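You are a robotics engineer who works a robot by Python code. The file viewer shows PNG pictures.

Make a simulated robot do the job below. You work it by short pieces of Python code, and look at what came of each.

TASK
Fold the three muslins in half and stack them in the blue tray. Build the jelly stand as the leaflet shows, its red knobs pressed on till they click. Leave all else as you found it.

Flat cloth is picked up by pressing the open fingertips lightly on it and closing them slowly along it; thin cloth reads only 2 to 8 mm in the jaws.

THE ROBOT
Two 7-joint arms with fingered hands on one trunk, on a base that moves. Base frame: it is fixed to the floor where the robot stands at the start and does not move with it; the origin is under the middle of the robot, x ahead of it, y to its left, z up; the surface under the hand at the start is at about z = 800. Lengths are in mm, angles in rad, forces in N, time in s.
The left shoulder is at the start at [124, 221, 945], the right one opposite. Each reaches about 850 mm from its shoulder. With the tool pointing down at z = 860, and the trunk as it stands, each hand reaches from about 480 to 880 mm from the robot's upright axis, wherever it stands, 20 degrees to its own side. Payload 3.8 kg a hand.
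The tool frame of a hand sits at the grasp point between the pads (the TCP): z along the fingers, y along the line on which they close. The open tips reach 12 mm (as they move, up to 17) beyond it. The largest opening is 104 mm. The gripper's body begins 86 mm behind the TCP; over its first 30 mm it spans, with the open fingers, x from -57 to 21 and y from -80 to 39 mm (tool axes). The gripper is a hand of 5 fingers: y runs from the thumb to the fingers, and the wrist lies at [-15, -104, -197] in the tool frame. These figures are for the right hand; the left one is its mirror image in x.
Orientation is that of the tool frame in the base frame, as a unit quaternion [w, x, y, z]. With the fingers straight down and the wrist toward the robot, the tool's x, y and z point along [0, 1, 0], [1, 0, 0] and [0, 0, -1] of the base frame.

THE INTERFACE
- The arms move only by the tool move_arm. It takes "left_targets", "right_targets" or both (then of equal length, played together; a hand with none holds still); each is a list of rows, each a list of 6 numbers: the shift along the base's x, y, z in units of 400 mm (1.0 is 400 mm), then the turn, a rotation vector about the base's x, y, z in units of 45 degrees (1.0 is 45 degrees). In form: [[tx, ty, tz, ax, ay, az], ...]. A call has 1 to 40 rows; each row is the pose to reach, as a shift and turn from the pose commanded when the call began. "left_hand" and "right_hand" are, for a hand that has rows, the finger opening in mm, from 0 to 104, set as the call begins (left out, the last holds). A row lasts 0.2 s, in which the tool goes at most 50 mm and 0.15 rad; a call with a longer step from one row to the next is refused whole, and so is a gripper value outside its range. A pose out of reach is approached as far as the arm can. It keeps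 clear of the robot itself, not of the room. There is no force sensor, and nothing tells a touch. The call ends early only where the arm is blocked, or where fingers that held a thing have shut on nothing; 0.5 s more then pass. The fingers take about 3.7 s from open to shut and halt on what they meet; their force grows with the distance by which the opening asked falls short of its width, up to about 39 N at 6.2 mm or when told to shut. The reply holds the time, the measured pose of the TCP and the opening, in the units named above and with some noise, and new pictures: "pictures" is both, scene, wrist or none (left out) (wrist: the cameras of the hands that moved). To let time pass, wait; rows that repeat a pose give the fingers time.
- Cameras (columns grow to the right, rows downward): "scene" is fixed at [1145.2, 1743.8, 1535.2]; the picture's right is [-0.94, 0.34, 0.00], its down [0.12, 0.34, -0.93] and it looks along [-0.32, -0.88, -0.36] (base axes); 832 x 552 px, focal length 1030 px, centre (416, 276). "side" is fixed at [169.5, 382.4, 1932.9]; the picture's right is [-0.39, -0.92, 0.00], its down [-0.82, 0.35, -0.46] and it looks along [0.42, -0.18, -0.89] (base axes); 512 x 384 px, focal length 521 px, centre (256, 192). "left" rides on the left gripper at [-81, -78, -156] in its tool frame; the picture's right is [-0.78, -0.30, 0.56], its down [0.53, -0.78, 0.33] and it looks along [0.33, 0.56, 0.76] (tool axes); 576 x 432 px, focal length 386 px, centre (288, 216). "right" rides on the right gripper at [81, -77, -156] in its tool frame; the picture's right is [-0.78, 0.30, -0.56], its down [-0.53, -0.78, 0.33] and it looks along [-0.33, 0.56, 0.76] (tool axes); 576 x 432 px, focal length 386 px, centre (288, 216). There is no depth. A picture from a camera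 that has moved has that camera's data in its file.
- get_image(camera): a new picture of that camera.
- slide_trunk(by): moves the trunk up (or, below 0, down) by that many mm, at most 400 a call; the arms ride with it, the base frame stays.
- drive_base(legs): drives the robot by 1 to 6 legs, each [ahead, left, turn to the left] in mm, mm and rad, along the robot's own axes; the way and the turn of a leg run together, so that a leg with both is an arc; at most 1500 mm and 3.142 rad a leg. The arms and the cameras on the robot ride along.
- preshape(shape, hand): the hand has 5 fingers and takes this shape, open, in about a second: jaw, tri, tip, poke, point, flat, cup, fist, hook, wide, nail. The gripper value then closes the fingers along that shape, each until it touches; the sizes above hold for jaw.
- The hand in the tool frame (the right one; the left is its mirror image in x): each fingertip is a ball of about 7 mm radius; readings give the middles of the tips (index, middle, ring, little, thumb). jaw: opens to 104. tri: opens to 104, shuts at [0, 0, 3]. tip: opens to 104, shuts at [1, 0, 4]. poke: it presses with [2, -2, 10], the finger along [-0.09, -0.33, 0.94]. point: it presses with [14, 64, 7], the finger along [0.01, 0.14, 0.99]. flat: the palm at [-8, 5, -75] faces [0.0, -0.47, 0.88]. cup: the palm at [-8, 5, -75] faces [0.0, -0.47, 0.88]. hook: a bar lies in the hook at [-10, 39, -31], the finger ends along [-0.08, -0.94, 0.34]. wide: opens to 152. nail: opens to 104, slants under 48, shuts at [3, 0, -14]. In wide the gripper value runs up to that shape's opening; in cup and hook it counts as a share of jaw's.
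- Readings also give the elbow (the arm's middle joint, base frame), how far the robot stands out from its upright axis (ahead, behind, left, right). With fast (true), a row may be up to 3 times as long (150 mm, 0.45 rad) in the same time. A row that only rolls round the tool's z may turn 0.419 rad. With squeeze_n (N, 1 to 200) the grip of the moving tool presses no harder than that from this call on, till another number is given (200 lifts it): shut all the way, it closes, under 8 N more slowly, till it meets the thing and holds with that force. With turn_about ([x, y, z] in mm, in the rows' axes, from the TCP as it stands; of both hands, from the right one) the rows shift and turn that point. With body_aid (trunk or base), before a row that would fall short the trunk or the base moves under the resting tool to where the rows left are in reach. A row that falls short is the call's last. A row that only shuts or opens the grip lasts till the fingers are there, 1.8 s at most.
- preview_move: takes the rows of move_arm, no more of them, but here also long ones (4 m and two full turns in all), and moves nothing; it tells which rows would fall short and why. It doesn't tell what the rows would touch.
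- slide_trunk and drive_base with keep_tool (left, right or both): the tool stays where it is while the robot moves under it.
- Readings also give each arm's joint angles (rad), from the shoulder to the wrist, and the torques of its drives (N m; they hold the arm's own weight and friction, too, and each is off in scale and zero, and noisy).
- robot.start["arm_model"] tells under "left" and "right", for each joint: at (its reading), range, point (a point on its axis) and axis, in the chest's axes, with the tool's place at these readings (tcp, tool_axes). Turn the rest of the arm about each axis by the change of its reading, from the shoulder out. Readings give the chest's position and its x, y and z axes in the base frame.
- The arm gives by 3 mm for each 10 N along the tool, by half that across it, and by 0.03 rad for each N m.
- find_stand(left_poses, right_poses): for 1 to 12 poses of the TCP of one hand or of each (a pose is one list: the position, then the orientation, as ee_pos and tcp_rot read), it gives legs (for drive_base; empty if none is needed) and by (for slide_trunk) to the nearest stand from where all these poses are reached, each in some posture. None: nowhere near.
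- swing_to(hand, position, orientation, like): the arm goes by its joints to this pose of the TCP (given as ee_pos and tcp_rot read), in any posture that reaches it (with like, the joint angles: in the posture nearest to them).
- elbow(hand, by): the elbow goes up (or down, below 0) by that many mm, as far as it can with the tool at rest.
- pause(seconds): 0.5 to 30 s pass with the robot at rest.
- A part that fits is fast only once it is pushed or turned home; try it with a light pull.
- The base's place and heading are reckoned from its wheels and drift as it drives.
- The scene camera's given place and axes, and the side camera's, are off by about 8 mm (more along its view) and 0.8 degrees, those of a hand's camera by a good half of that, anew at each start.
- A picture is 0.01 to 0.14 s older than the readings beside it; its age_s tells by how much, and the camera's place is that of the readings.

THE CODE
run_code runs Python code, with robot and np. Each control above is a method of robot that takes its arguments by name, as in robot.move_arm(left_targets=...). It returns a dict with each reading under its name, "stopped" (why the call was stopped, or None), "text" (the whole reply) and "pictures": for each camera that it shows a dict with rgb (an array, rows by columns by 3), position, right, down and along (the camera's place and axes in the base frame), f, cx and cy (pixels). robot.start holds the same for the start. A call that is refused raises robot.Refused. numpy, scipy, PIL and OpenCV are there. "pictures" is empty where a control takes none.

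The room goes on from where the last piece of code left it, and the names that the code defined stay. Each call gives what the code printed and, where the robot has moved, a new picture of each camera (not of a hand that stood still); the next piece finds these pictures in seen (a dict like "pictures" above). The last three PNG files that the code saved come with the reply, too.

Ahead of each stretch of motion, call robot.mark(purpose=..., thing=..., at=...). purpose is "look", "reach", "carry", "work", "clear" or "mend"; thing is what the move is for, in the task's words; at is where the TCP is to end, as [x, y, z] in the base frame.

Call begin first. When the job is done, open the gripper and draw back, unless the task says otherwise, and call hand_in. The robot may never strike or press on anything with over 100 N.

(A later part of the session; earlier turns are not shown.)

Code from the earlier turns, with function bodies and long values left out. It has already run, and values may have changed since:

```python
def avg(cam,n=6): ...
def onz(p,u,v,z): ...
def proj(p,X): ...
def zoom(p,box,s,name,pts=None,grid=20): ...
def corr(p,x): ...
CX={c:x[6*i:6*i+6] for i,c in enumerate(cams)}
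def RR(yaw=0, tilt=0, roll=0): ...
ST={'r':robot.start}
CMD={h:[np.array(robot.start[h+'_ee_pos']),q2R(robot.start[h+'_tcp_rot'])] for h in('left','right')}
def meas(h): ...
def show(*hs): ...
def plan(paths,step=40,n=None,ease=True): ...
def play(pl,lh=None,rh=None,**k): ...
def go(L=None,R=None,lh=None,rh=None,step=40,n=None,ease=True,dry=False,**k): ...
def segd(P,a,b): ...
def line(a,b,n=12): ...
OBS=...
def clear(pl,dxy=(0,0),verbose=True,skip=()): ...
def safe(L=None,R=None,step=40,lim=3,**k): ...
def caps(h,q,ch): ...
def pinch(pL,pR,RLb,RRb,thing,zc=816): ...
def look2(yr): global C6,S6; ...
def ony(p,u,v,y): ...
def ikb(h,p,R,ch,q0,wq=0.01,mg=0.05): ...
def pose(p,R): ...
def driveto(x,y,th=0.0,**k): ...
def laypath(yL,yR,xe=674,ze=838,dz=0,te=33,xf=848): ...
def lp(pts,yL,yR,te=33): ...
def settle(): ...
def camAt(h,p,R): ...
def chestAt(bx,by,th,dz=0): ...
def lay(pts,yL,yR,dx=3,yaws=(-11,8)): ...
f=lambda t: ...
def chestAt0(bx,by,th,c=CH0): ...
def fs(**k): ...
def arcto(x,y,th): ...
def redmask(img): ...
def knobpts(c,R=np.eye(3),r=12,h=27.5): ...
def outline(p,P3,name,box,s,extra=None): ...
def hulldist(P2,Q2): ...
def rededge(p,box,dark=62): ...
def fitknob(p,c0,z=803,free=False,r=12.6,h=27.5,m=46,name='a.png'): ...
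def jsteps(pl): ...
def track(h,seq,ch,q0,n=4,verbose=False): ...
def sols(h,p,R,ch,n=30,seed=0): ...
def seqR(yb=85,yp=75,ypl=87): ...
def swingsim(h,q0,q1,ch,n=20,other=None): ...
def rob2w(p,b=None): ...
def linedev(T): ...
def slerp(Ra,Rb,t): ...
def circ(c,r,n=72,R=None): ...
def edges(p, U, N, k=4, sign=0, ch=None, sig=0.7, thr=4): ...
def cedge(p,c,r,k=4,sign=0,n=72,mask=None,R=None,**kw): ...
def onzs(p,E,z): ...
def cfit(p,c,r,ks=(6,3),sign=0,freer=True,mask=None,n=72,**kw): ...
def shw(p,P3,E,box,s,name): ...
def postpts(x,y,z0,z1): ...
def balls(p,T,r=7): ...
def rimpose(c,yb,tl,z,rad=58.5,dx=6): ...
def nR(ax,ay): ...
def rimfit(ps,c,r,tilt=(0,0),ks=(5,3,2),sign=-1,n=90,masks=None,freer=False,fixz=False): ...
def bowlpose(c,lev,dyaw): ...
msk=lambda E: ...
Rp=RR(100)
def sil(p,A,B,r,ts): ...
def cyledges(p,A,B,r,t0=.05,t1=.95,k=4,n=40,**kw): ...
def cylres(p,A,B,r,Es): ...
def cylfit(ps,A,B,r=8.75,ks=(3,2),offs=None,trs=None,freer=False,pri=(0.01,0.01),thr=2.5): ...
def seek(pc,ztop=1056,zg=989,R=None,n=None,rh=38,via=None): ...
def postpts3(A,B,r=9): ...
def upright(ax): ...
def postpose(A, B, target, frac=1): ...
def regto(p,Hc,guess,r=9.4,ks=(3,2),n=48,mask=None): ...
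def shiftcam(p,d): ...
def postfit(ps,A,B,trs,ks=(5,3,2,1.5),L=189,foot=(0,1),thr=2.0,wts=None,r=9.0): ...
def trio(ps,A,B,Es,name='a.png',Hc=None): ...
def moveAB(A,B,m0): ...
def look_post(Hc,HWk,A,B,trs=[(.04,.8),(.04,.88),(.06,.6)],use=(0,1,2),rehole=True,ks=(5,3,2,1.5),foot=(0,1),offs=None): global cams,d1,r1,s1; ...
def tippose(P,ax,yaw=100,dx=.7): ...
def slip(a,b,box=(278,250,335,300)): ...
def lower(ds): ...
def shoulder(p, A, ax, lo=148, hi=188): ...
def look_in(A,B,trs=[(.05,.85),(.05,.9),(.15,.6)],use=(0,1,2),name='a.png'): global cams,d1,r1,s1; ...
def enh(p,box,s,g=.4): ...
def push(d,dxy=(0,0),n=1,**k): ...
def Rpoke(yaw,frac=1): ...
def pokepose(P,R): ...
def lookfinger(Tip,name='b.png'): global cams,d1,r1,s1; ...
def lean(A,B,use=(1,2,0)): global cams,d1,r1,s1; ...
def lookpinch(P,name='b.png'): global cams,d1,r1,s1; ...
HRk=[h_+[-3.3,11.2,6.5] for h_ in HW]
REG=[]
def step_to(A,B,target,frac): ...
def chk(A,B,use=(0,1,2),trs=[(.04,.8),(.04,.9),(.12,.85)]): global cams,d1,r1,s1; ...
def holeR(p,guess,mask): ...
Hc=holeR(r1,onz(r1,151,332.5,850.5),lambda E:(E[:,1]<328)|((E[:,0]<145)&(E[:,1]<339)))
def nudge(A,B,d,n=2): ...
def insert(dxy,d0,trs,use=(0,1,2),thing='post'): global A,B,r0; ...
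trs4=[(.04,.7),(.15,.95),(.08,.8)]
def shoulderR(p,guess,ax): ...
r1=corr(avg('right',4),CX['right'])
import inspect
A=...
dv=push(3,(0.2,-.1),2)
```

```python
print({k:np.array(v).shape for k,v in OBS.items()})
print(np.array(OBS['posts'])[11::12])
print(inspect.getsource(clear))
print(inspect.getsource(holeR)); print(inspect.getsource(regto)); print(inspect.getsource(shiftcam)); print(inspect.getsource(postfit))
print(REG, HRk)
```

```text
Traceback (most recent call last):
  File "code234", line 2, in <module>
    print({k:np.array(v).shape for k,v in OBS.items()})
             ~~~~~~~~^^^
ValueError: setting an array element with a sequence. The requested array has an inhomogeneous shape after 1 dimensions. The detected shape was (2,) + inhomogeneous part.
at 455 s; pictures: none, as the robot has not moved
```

```python
for k,v in OBS.items(): print(k,np.array(v[0]).shape,v[1])
print(np.array(OBS['posts'][0])[11::12])
print(REG, HRk)
```

```text
posts (24, 3) 9
leaflet (308, 3) 4
[[ 495. -220. 1031.]
 [ 503.  -60. 1031.]]
[(array([506.10377391, -72.93848855, 844.        ]), array([506.1992032 , -72.17255109, 844.        ])), (array([ 498.27290037, -233.65151567,  844.        ]), array([ 498.73233166, -231.62196764,  844.        ])), (array([346.66003931, -64.37414301, 844.        ]), array([346.60477149, -64.49940899, 844.        ])), (array([ 338.87606199, -224.54073433,  844.        ]), array([ 338.82212684, -224.20430026,  844.        ]))] [array([502.8, -61. , 850.5]), array([ 495.4, -220.5,  850.5]), array([343.4, -53.3, 850.5]), array([ 335.5, -213. ,  850.5])]
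at 455 s; pictures: none, as the robot has not moved
```

```python
OBS['posts']=(np.vstack([postpts(497,-221,850,1031),postpts(503,-60,850,1031),postpts(335.5,-215,850,1031)]),9)
p0,Rc=CMD['right']; pm=meas('right')[0]
Rw=[(np.r_[pm[:2]+[1,-.5],1022],Rc),(np.r_[pm[:2]+[1,-.5],1052],Rc),(np.array([345,-150,1085.]),Rp),(np.array([364,10,1070.]),Rp),(np.array([365.2,26.9,1048.]),Rp)]
pl_,Rl=CMD['left']
Lw=[(pl_+(np.array([435,335,1030])-pl_)*t,slerp(Rl,RR(-24,6,8),t)) for t in (.05,.15,.5,.9,1)]
print(safe(Lw,Rw))
OBS2=dict(OBS)
pl=plan({'right':Rw+[(np.array([365.2,26.9,1013.]),Rp)]}); clear({'right':pl['right'][4:]})
```

```text
clear {('right', 'posts'): (54, 'upper', 9)} ikerr {'left': np.float64(0.0), 'right': np.float64(0.0)} {'left': array([ 1.37,  1.99, -0.66,  2.41,  1.84, -1.04,  0.13]), 'right': array([ 1.79,  0.67, -1.  ,  2.13,  2.01, -1.41, -0.18])}
True
clear {('right', 'posts'): (53, 'upper', 4)} ikerr {'right': np.float64(0.0)} {'right': array([ 1.7 ,  0.7 , -1.02,  2.19,  1.94, -1.37, -0.2 ])}
at 455 s; pictures: scene, side
```

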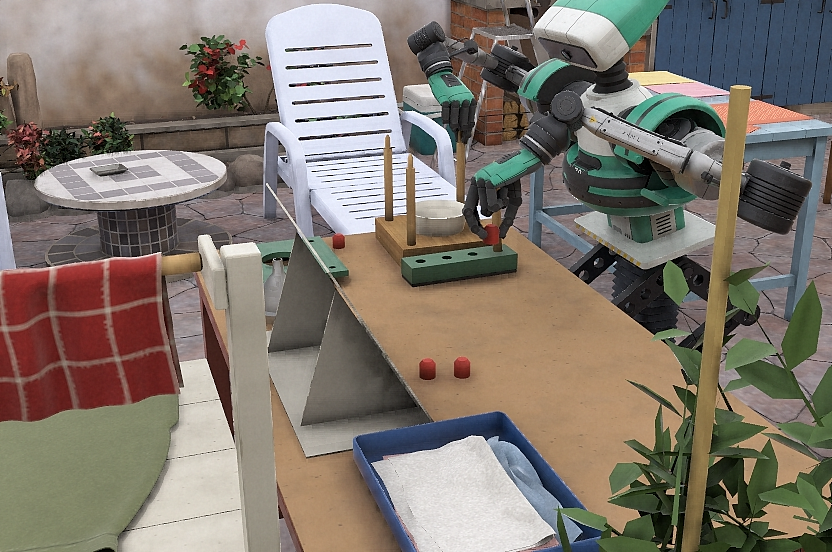

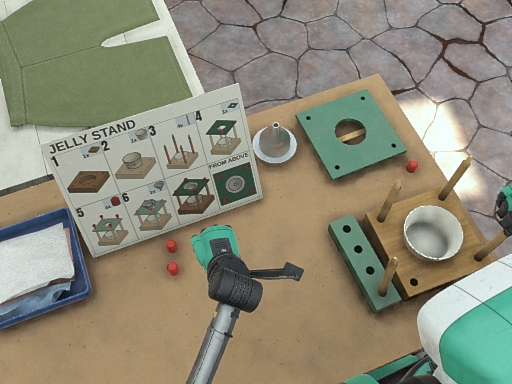

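```python
Lw=[(pl_+(np.array([520,290,1125])-pl_)*t,slerp(Rl,RR(-20,6,8),t)) for t in (.15,.5,.9,1)]
robot.mark(purpose='clear',thing='post',at=[333,-216,1052])
r=play({'right':[(p0+(np.r_[pm[:2]+[1,-.5],1013]-p0)*t,Rc) for t in (.5,1,1)]},rh=25)
print(r['right_finger_gap'],meas('right')[0])
Rw=Rw[1:]
ok=safe(Lw,Rw)
if ok and r['right_finger_gap']>12:
    robot.mark(purpose='reach',thing='post',at=[365,27,1048])
    r=go(L=Lw,R=Rw); show('left','right')
    r1=corr(avg('right',4),CX['right']); s1=corr(avg('scene',5),CX['scene']); d1=corr(avg('side',4),CX['side'])
    print(r['left_elbow'],r['left_finger_gap'])
```

```text
25.0 [ 334.6 -216.  1012.9]
clear {('right', 'posts'): (53, 'upper', 8)} ikerr {'left': np.float64(0.0), 'right': np.float64(0.0)} {'left': array([ 1.66,  1.14, -0.61,  2.03,  1.42, -1.73,  0.37]), 'right': array([ 1.79,  0.67, -0.99,  2.13,  2.01, -1.41, -0.18])}
left [ 519.7  289.8 1125.3] ypr [-19.6   6.3   7.8] gap 16.4 dev [-0.3 -0.2  0.3] q [1.574, 1.089, -0.497, 2.039, 1.374, -1.785, 0.367] tq [8.06, 1.39, 9.05, -0.42, -0.55, 0.54, 0.06] elbow [264.0, 495.9, 1065.0]
right [ 364.6   26.6 1047.9] ypr [ 1.003e+02 -1.000e-01  2.000e-01] gap 26.0 dev [-0.6 -0.3 -0.1] q [1.806, 0.672, -1.014, 2.131, 2.026, -1.403, -0.187] tq [10.65, 0.76, 6.84, -1.37, 0.09, 0.84, -0.26] elbow [362.1, -360.9, 1090.0]
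base [39.7, 20.1, 0.001] chest [77.8, 21.3, 1082.0] t 458.4
[264.0, 495.9, 1065.0] 16.4
at 458 s; pictures: scene, right, left, side
```

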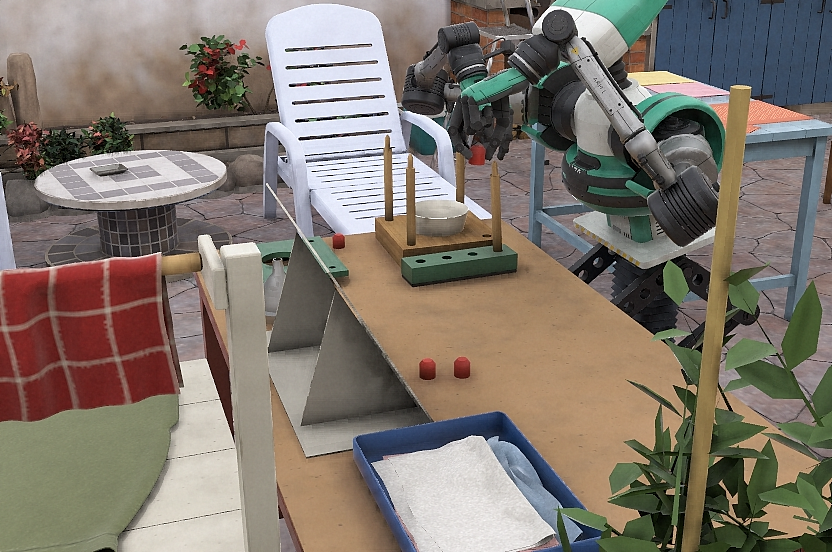

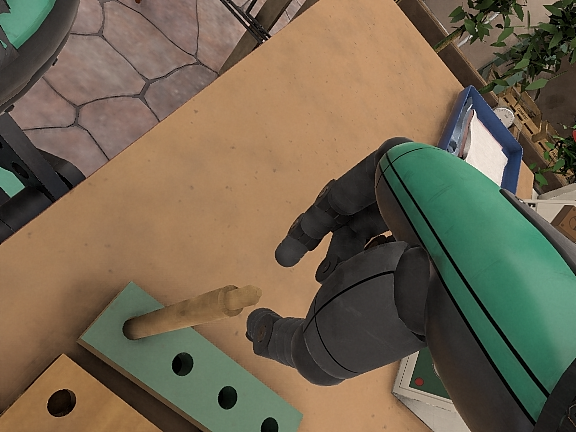

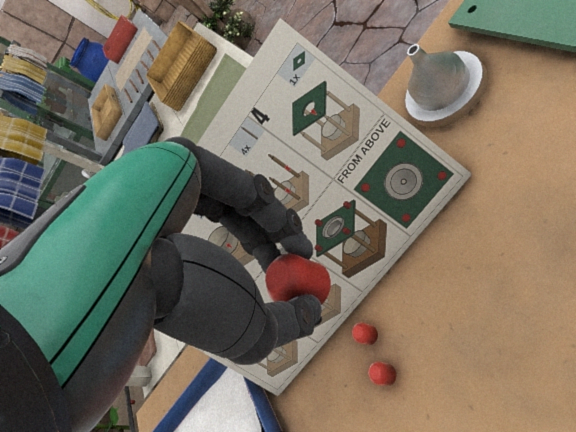

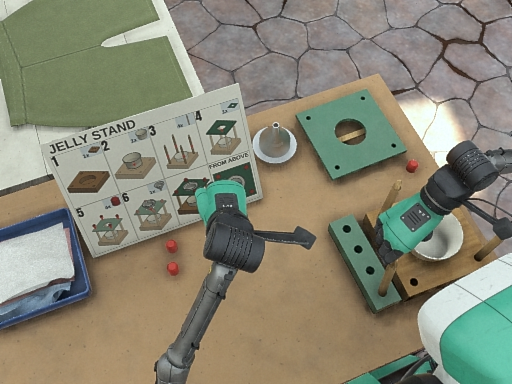

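```python
offs=[np.array([-3.3,11.1,6.5]),np.array([-3.3,11.2,6.5])]
A=np.array([351,19,845.]);B=np.array([365.5,27.8,1004.])
cams=[r1,shiftcam(s1,offs[0]),shiftcam(d1,offs[1])]
xx,res,Es=cylfit(cams[1:],A,B,r=9.05,ks=(4,3,2),trs=[(.1,.95),(.1,.7)]); print(xx,res)
A=np.r_[xx[:2],A[2]];B=np.r_[xx[2:4],B[2]]; ax=(B-A)/np.linalg.norm(B-A); print(np.degrees(ax[:2]),B+26*ax)
S=shoulderR(r1,B,ax); print('right cam shoulder',S,S+26*ax)
lookpinch(B+26*ax)
zoom(r1,(200,220,320,360),6,'a.png',pts=proj(r1,np.vstack([circ(S,9,24,nR(-ax[1],ax[0])),circ(S+26*ax,2.5,8)])),grid=0)
```

```text
[352.6   19.86 364.77  27.4    9.04] 0.16
[4.36779964 2.70609772] [ 366.7520446    28.62798819 1029.89524173]
right cam shoulder [ 360.27   24.4  1004.  ] [ 362.2520446    25.62798819 1029.89524173]
at 458 s; pictures: b.png, a.png
```

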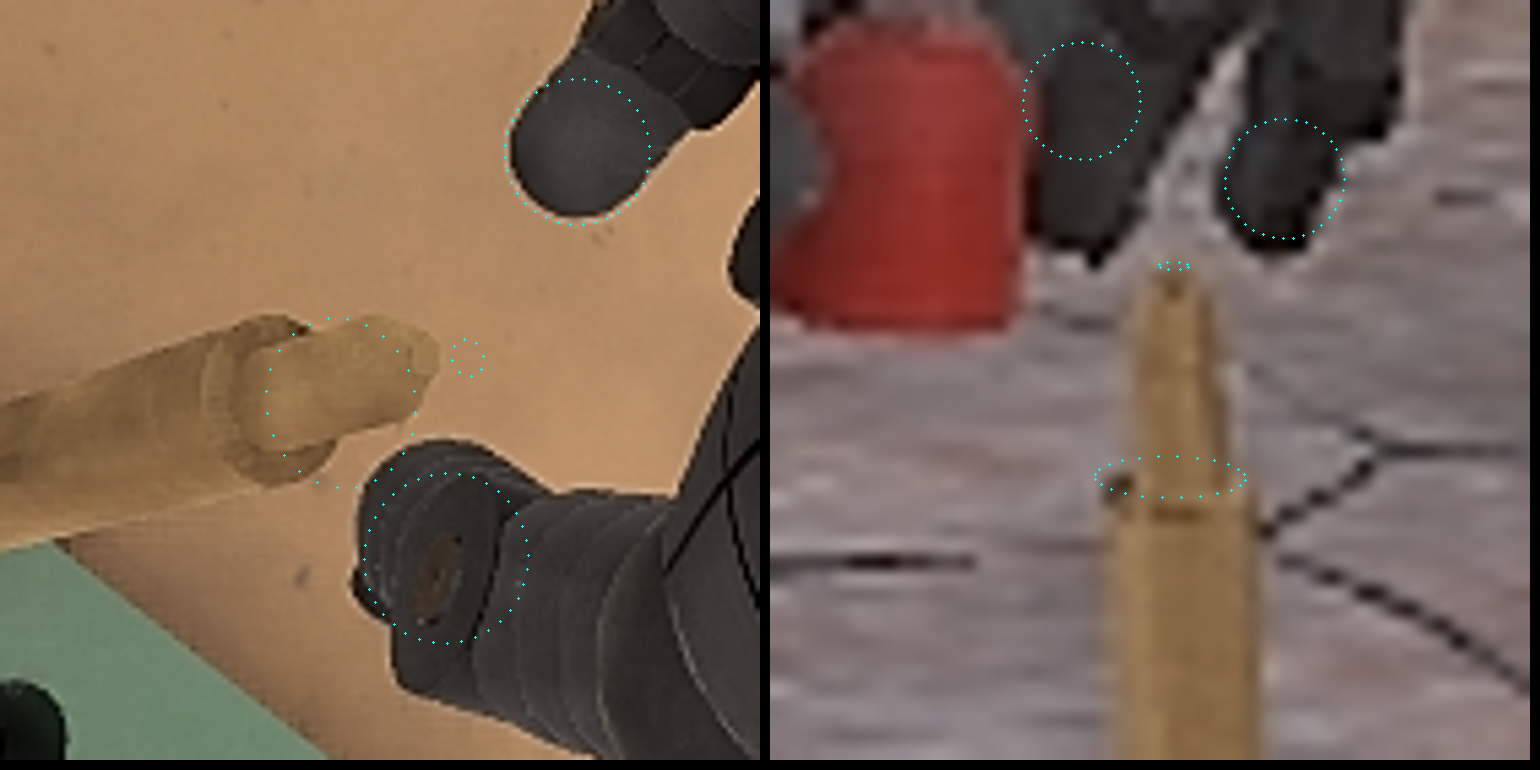

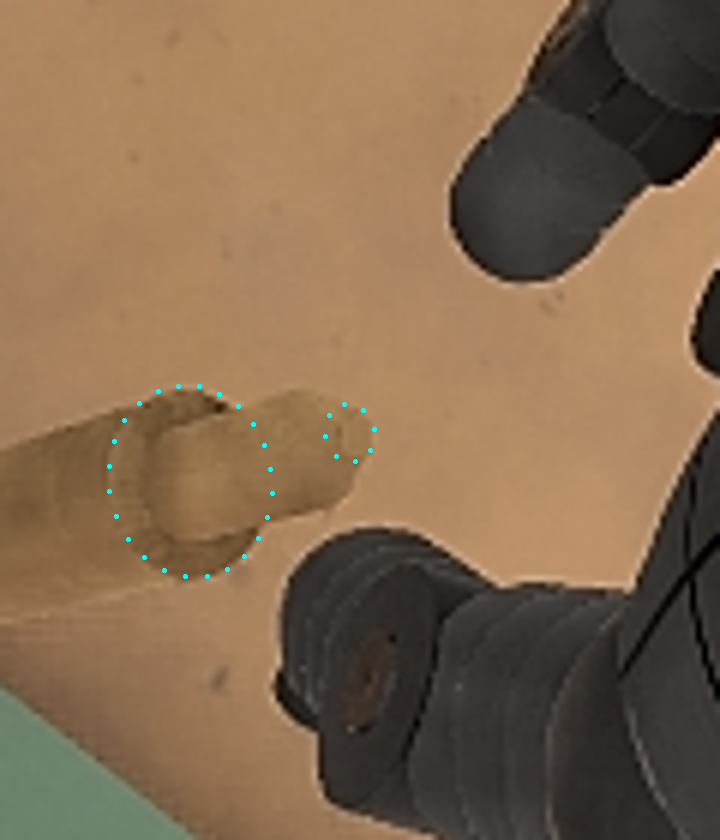

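```python
robot.mark(purpose='reach',thing='post',at=[363.5,26,1013])
r=go(R=[(np.array([363.9,26.2,1012.8]),Rp)],n=4); show('right')
lookpinch(B+24.5*ax)
p0,R=meas('right')
for z in (1001,1003,1005):
    S=shoulderR(r1,np.r_[362,25,z],ax); print(z,S.round(2),(R.T@(S+ax*(1009-z)-p0)).round(1))
```

```text
right [ 363.    26.  1012.5] ypr [100.2   0.    0.2] gap 26.0 dev [-0.9 -0.2 -0.3] q [1.756, 0.719, -1.065, 2.199, 1.972, -1.34, -0.208] tq [11.29, -0.06, 6.96, -1.68, 0.28, 0.64, -0.17] elbow [356.0, -372.0, 1075.2]
base [39.7, 20.1, 0.001] chest [77.9, 21.4, 1080.6] t 459.7
1001 [ 361.75   25.   1001.  ] [ 0.7 -0.5  3.5]
1003 [ 361.   24. 1003.] [ 1.8 -1.4  3.5]
1005 [ 360.     23.25 1005.  ] [ 3.1 -2.   3.5]
at 460 s; pictures: scene, right, side, b.png
```

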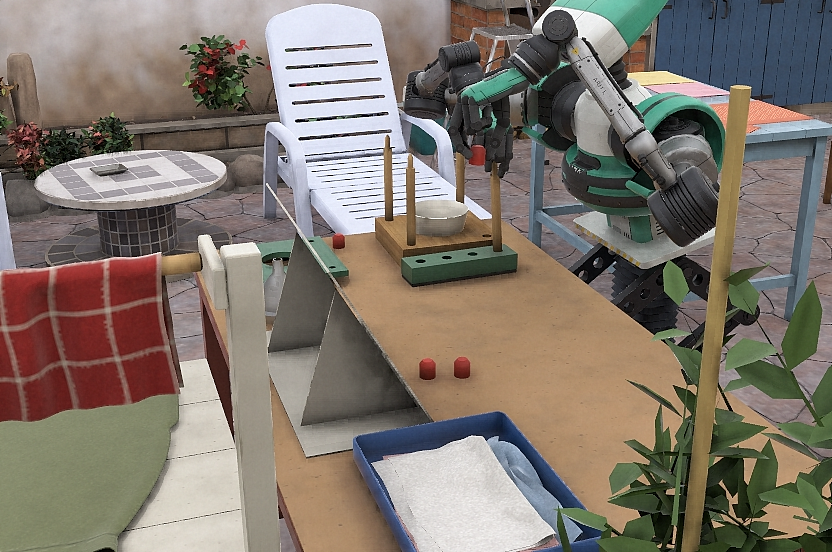

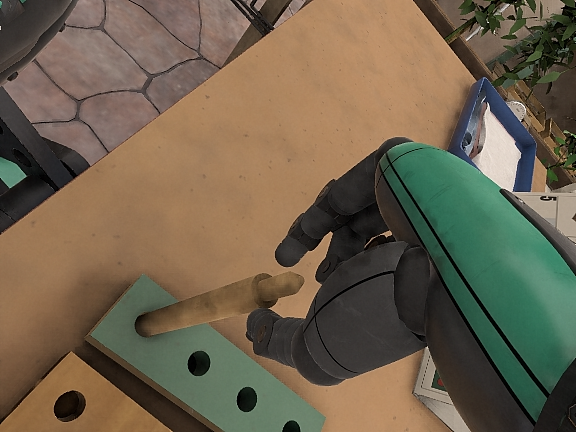

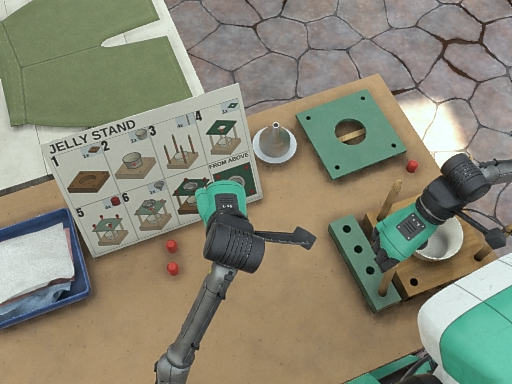

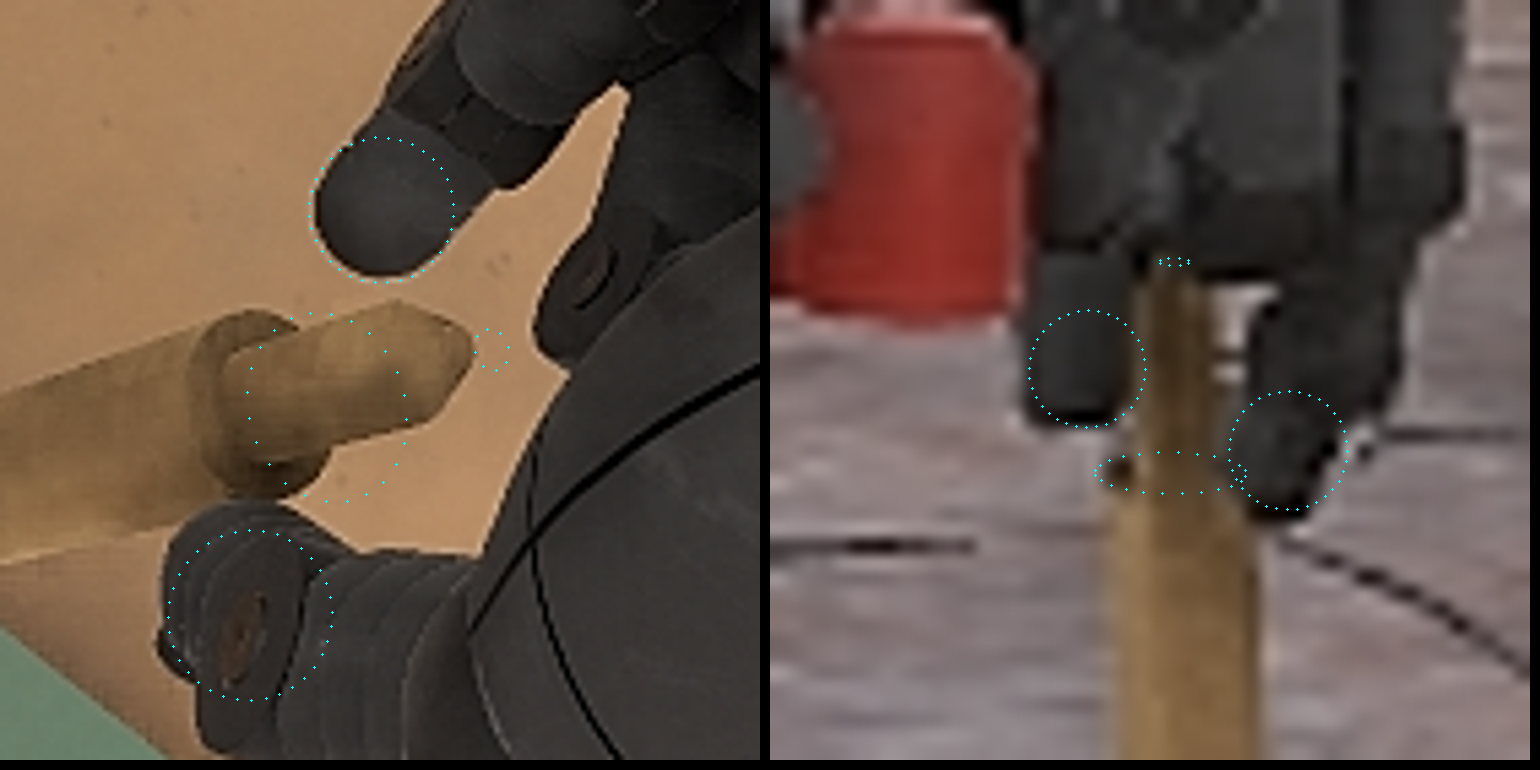

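```python
p0,Rc=CMD['right']
r=play({'right':[(p0+[0,-.3,-1.6],Rc)]*5},rh=0,squeeze_n=8)
print(r['stopped'],r['right_finger_gap'],r['right_fingertips'][0],r['right_fingertips'][4],meas('right')[0])
lookpinch(B+22.5*ax)
```

```text
None 8.0 [1.5, 10.0, 4.4] [-0.3, -11.1, 2.7] [ 363.9   26.1 1011.7]
at 461 s; pictures: scene, right, side, b.png
```

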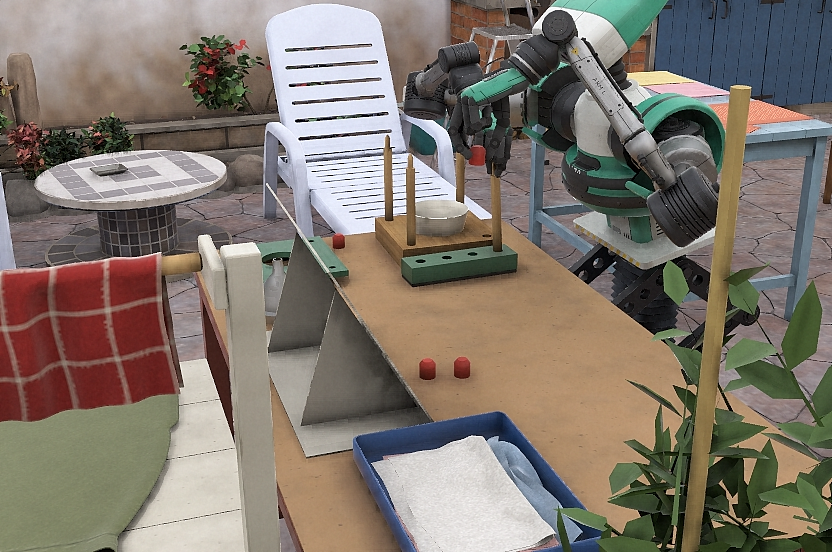

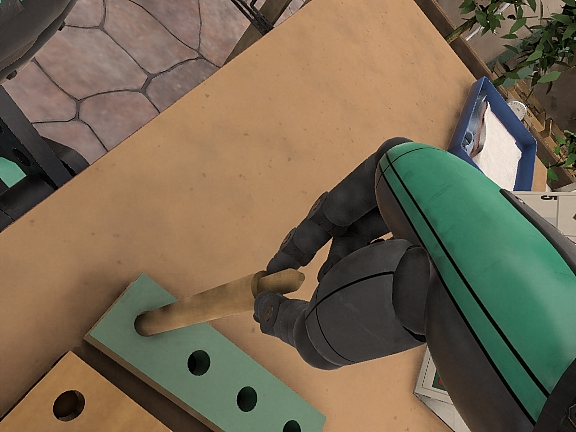

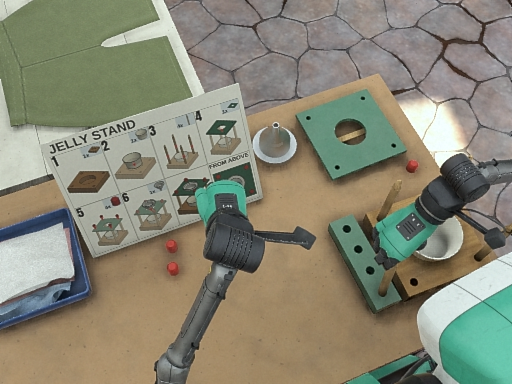

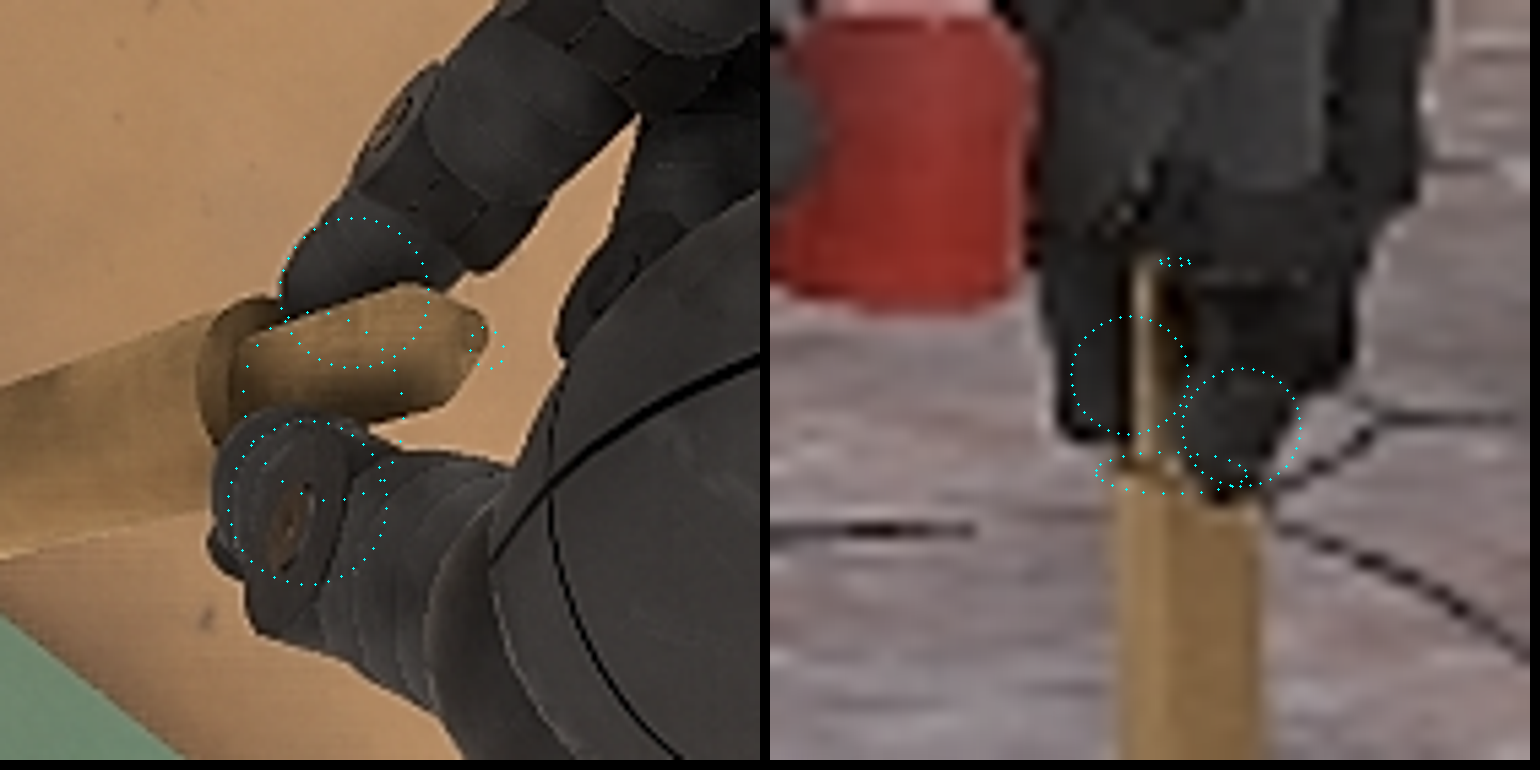

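```python
robot.mark(purpose='carry',thing='post',at=[342,-55,1063])
W_=[(np.array(p,float),Rp) for p in [(357,21.8,1019),(351,18,1034),(350.3,17.5,1064),(346.5,-18,1074),(342.3,-54.8,1063)]]
if safe(None,W_):
    r=go(R=W_,step=18); show('right')
    r1=corr(avg('right',4),CX['right']); s1=corr(avg('scene',5),CX['scene']); d1=corr(avg('side',4),CX['side'])
```

```text
clear {('right', 'posts'): (63, 'upper', 1)} ikerr {'right': np.float64(0.0)} {'right': array([ 1.76,  0.95, -0.85,  2.25,  2.22, -1.48, -0.28])}
right [ 342.   -55.1 1063.3] ypr [ 1.002e+02 -0.000e+00 -1.000e-01] gap 7.1 dev [-0.3 -0.3  0.3] q [1.763, 0.955, -0.853, 2.25, 2.224, -1.485, -0.286] tq [9.17, 0.28, 5.72, -2.47, 0.27, 0.66, -0.24] elbow [306.1, -424.0, 1084.0]
base [39.7, 20.1, 0.001] chest [78.1, 21.3, 1080.7] t 463.5
at 464 s; pictures: scene, right, side
```

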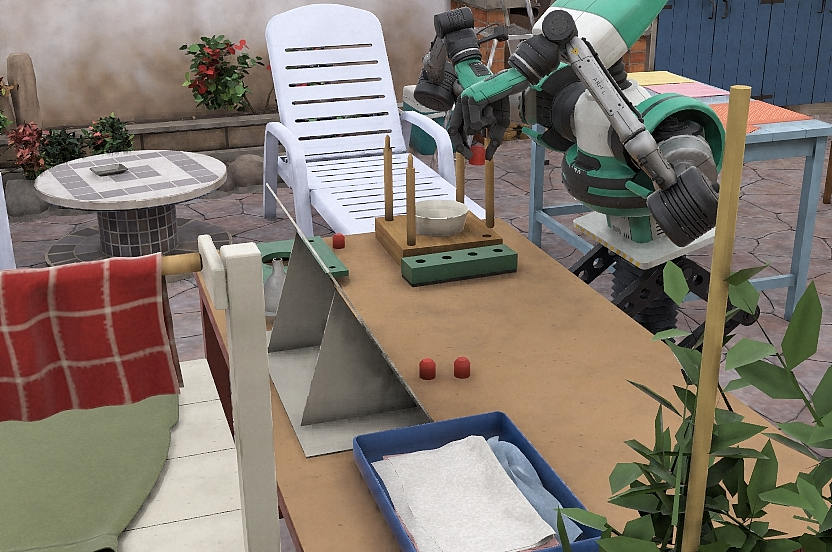

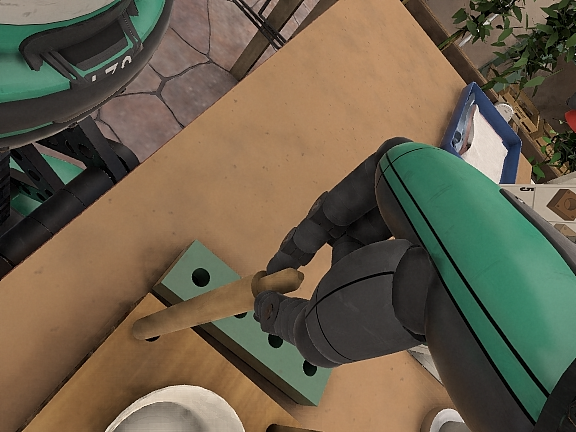

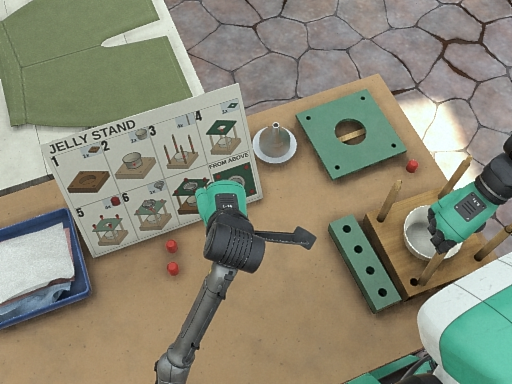

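```python
show('right')
r1=corr(avg('right',4),CX['right']); s1=corr(avg('scene',5),CX['scene']); d1=corr(avg('side',5),CX['side'])
zoom(r1,(110,290,190,360),10,'b.png',pts=proj(r1,circ(HRk[2],9.4,24)),grid=10)
Hc=HRk[2].copy(); offs=[Hc-REG[2][0],Hc-REG[2][1]]
cams=[r1,shiftcam(s1,offs[0]),shiftcam(d1,offs[1])]
trs3=[(.04,.8),(.04,.8),(.12,.8)]
A=np.array([339,-54,864.]);B=np.array([342.5,-54,1053.])
A,B,info,Es=postfit(cams,A,B,trs3); print(A,B,info,np.degrees((B-A)[:2]/189))
trio(cams,A,B,Es,Hc=Hc)
```

```text
right [ 342.   -55.1 1063.3] ypr [ 1.002e+02 -0.000e+00 -1.000e-01] gap 7.1 dev [-0.3 -0.3  0.3] q [1.763, 0.955, -0.853, 2.25, 2.224, -1.485, -0.286] tq [9.17, 0.28, 5.72, -2.47, 0.27, 0.66, -0.24] elbow [306.1, -424.0, 1084.0]
base [39.7, 20.1, 0.001] chest [78.1, 21.3, 1080.7] t 463.5
[332.76068286 -60.02027322 866.33413886] [ 343.10412657  -51.22359399 1054.8457608 ] [(0.59, [40, 40]), (0.38, [37, 40]), (0.13, [39, 37])] [3.13563846 2.6667333 ]
at 464 s; pictures: b.png, a.png
```

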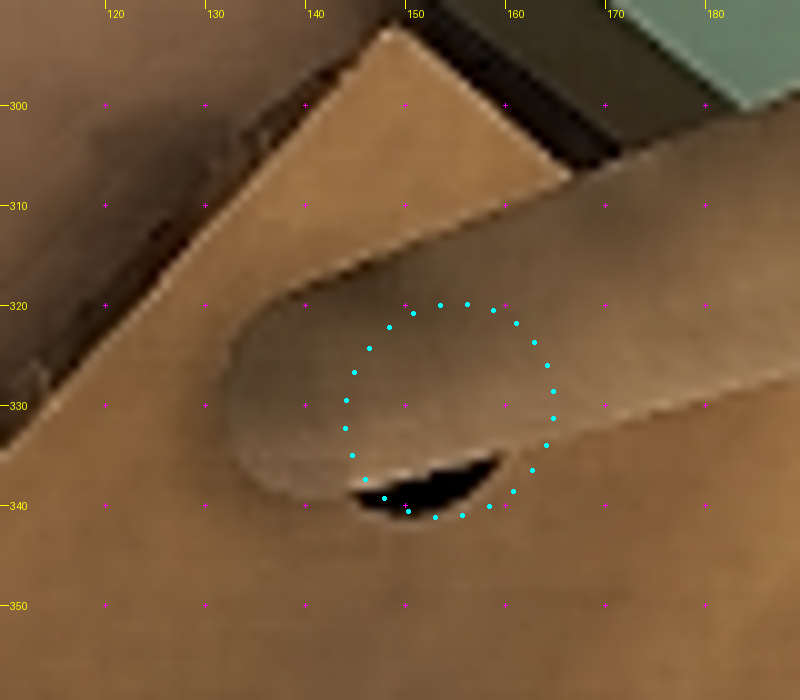

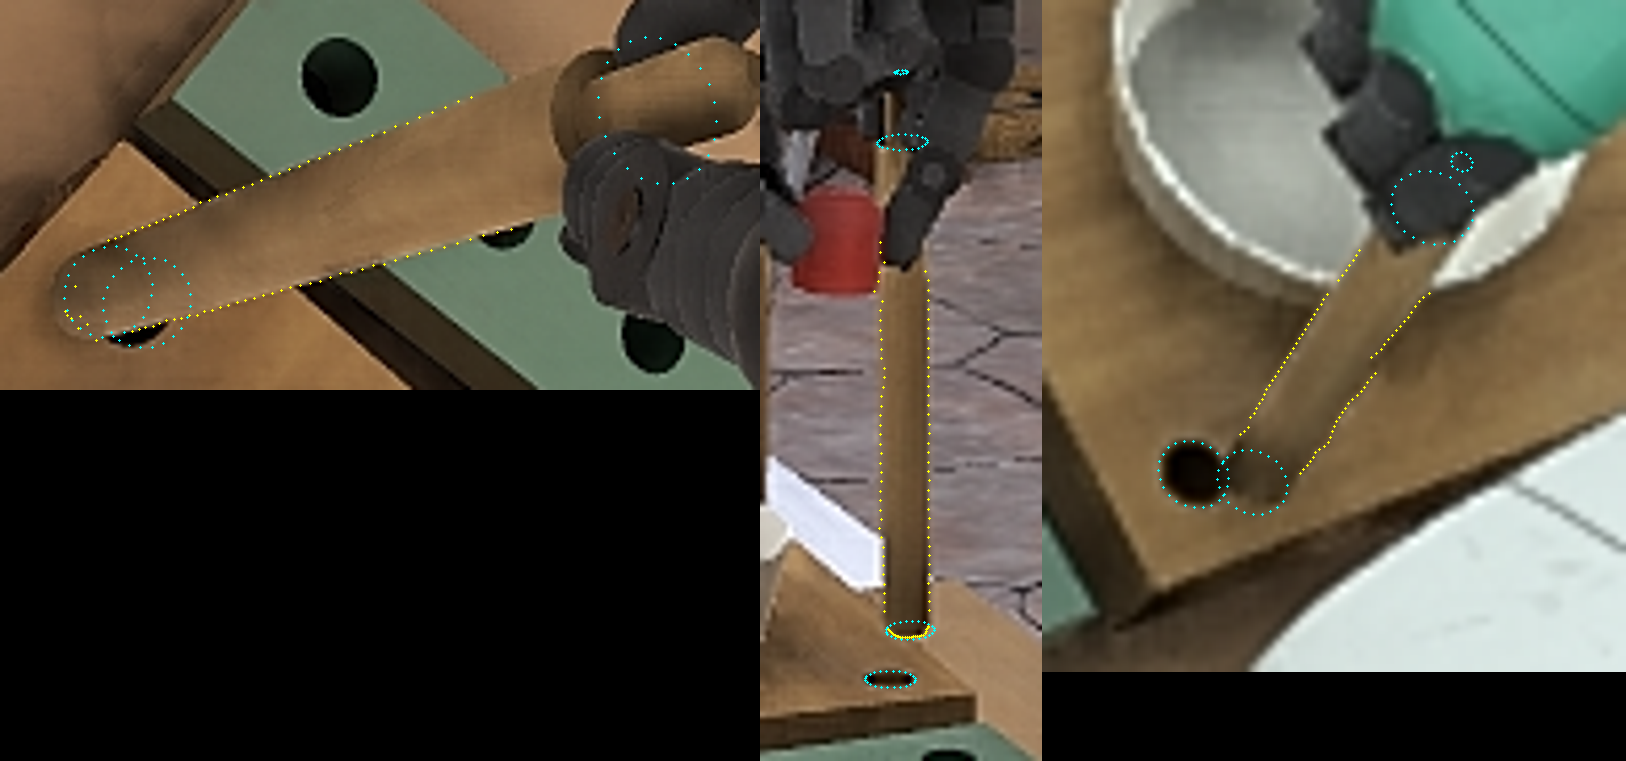

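```python
g=onz(r1,150.8,330.6,850.5); print(g)
Hc=holeR(r1,np.array(g),lambda E:(E[:,1]>338.8-(E[:,0]-144.5)*.27+.6)&(E[:,0]>145)&(E[:,0]<159))
zoom(r1,(110,290,190,360),10,'b.png',pts=proj(r1,circ(Hc,9.4,24)),grid=10)
offs=[Hc-REG[2][0],Hc-REG[2][1]]
cams=[r1,shiftcam(s1,offs[0]),shiftcam(d1,offs[1])]
trs3=[(.04,.8),(.04,.72),(.12,.8)]
d=Hc-HRk[2]
A,B,info,Es=postfit(cams,A+d,B+d,trs3); print(A,B,info,np.degrees((B-A)[:2]/189))
trio(cams,A,B,Es,Hc=Hc)
p0,R=meas('right'); print(R.T@(B-p0))
```

```text
[340.63716569 -55.35988333 850.5       ]
hole [340.51 -55.11] 29 0.07
[330.63407612 -62.41338952 866.39622333] [ 340.28613415  -54.46678196 1054.98224934] [(0.11, [40, 39]), (0.23, [40, 40]), (0.16, [39, 37])] [2.92604333 2.40903214]
[1.59101074 0.92853331 8.31443251]
at 464 s; pictures: b.png, a.png
```

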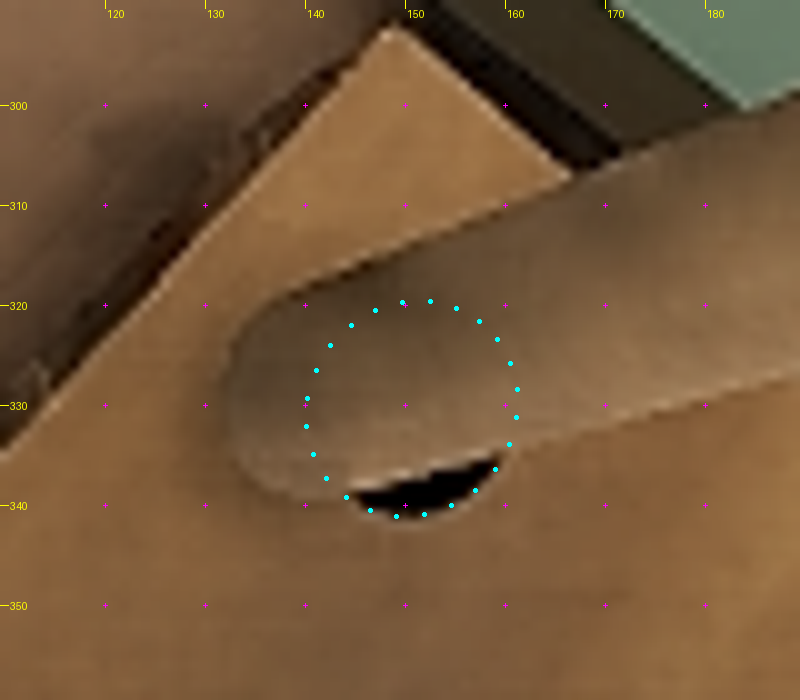

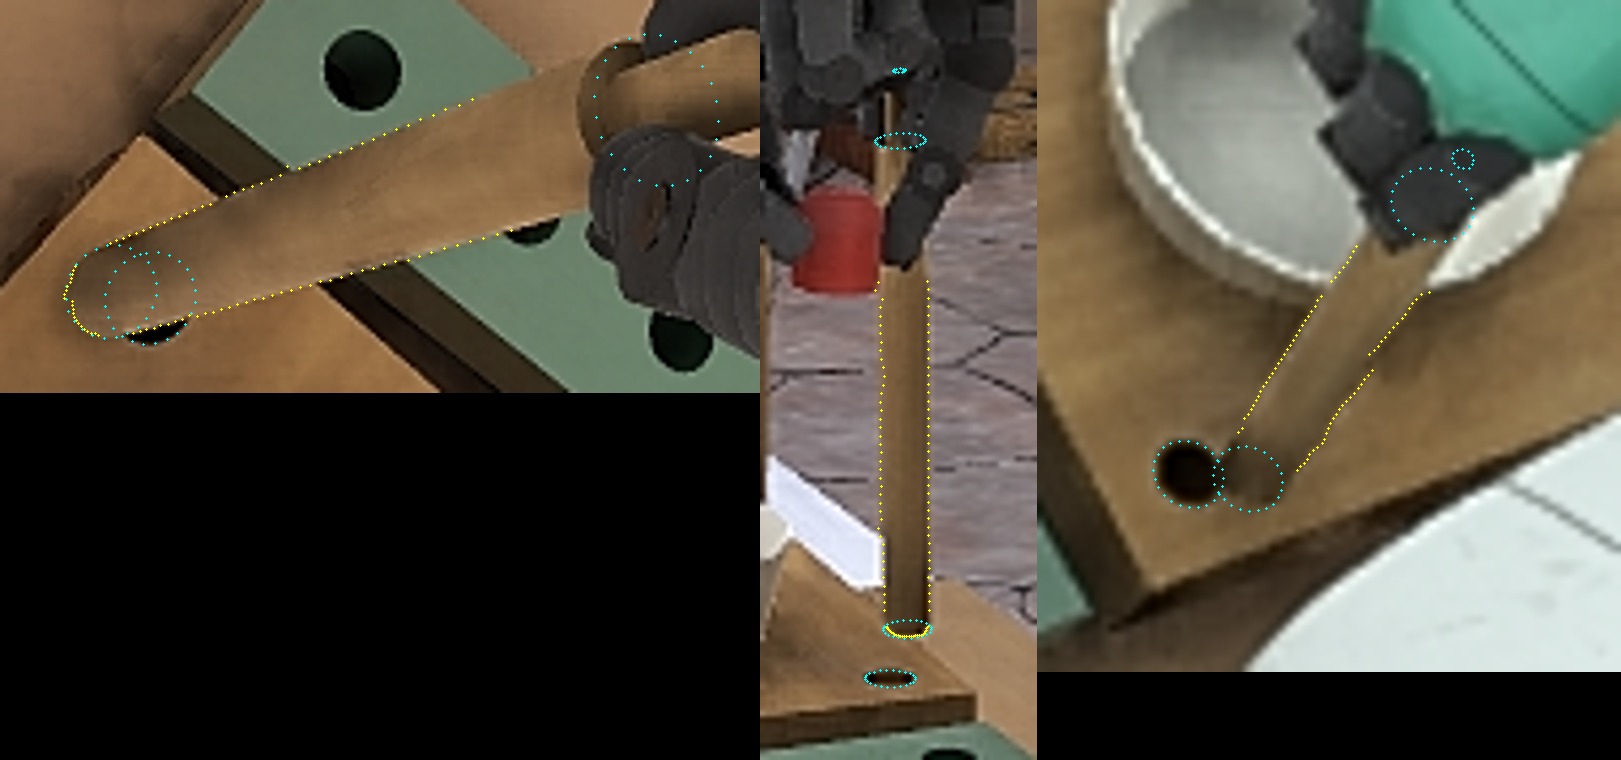

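```python
A,B=step_to(A,B,Hc+[0,0,4.5],0.75); show('right')
r1=corr(avg('right',4),CX['right']); s1=corr(avg('scene',5),CX['scene']); d1=corr(avg('side',5),CX['side']); cams=[r1,shiftcam(s1,offs[0]),shiftcam(d1,offs[1])]
A,B,info,Es=postfit(cams,A,B,trs3,ks=(3,2,1.5)); print('foot-hole',(A-Hc).round(2),'top-hole',(B-Hc).round(1),info)
trio(cams,A,B,Es,Hc=Hc)
```

```text
right [ 344.   -54.5 1052.5] ypr [100.2   1.2  -2.5] gap 7.1 dev [-0.3 -0.5  0.2] q [1.724, 0.997, -0.841, 2.297, 2.192, -1.436, -0.321] tq [8.76, 1.06, 5.58, -1.87, 0.17, 0.84, -0.19] elbow [297.0, -432.0, 1077.0]
base [39.7, 20.1, 0.001] chest [78.2, 21.2, 1080.7] t 464.4
foot-hole [-3.64 -3.34  5.64] top-hole [  1.6   0.6 194.5] [(0.08, [40, 38]), (0.26, [40, 36]), (0.25, [40, 38])]
at 464 s; pictures: scene, right, side, a.png
```

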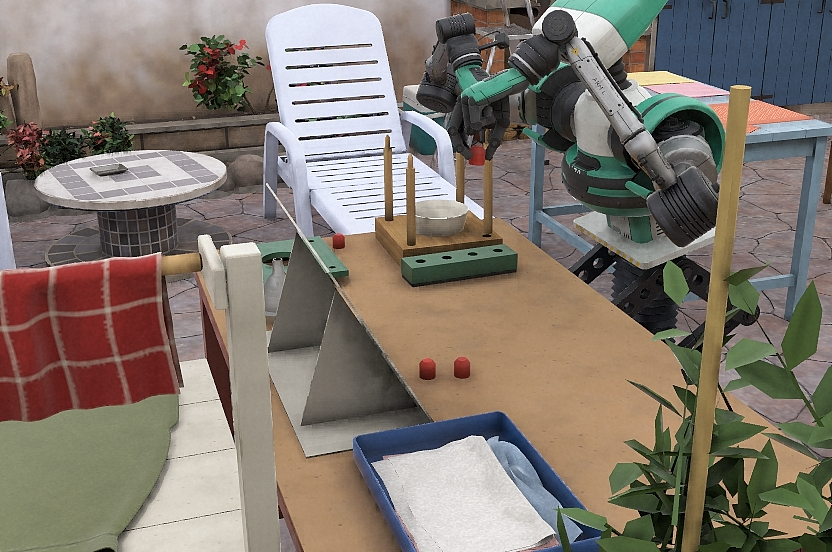

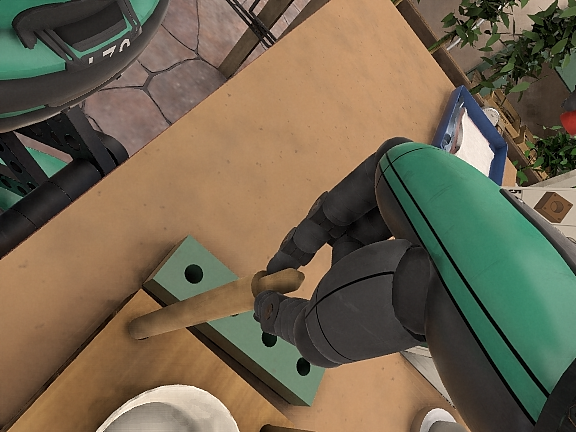

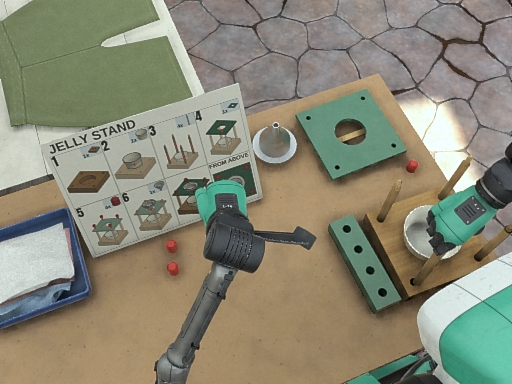

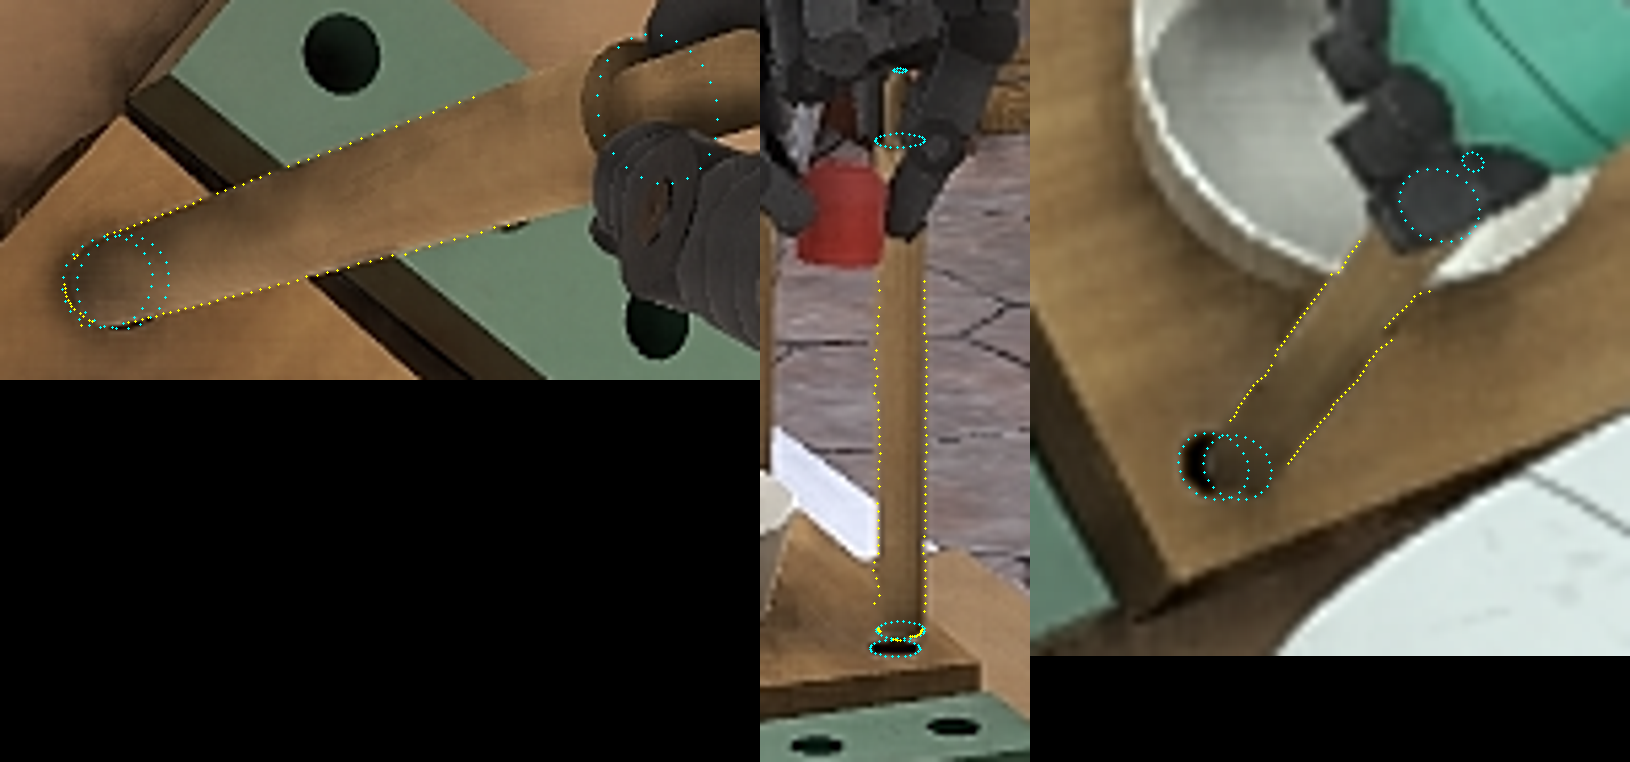

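```python
A,B=nudge(A,B,[3.7,3.4,-2.0])
r1=corr(avg('right',4),CX['right']); s1=corr(avg('scene',5),CX['scene']); d1=corr(avg('side',5),CX['side']); cams=[r1,shiftcam(s1,offs[0]),shiftcam(d1,offs[1])]
A,B=chk(A,B,trs=trs3)
```

```text
foot-hole [2.28 1.61 3.74] top-hole [  5.9   5.5 192.6] 0.09
at 465 s; pictures: scene, right, side, a.png
```

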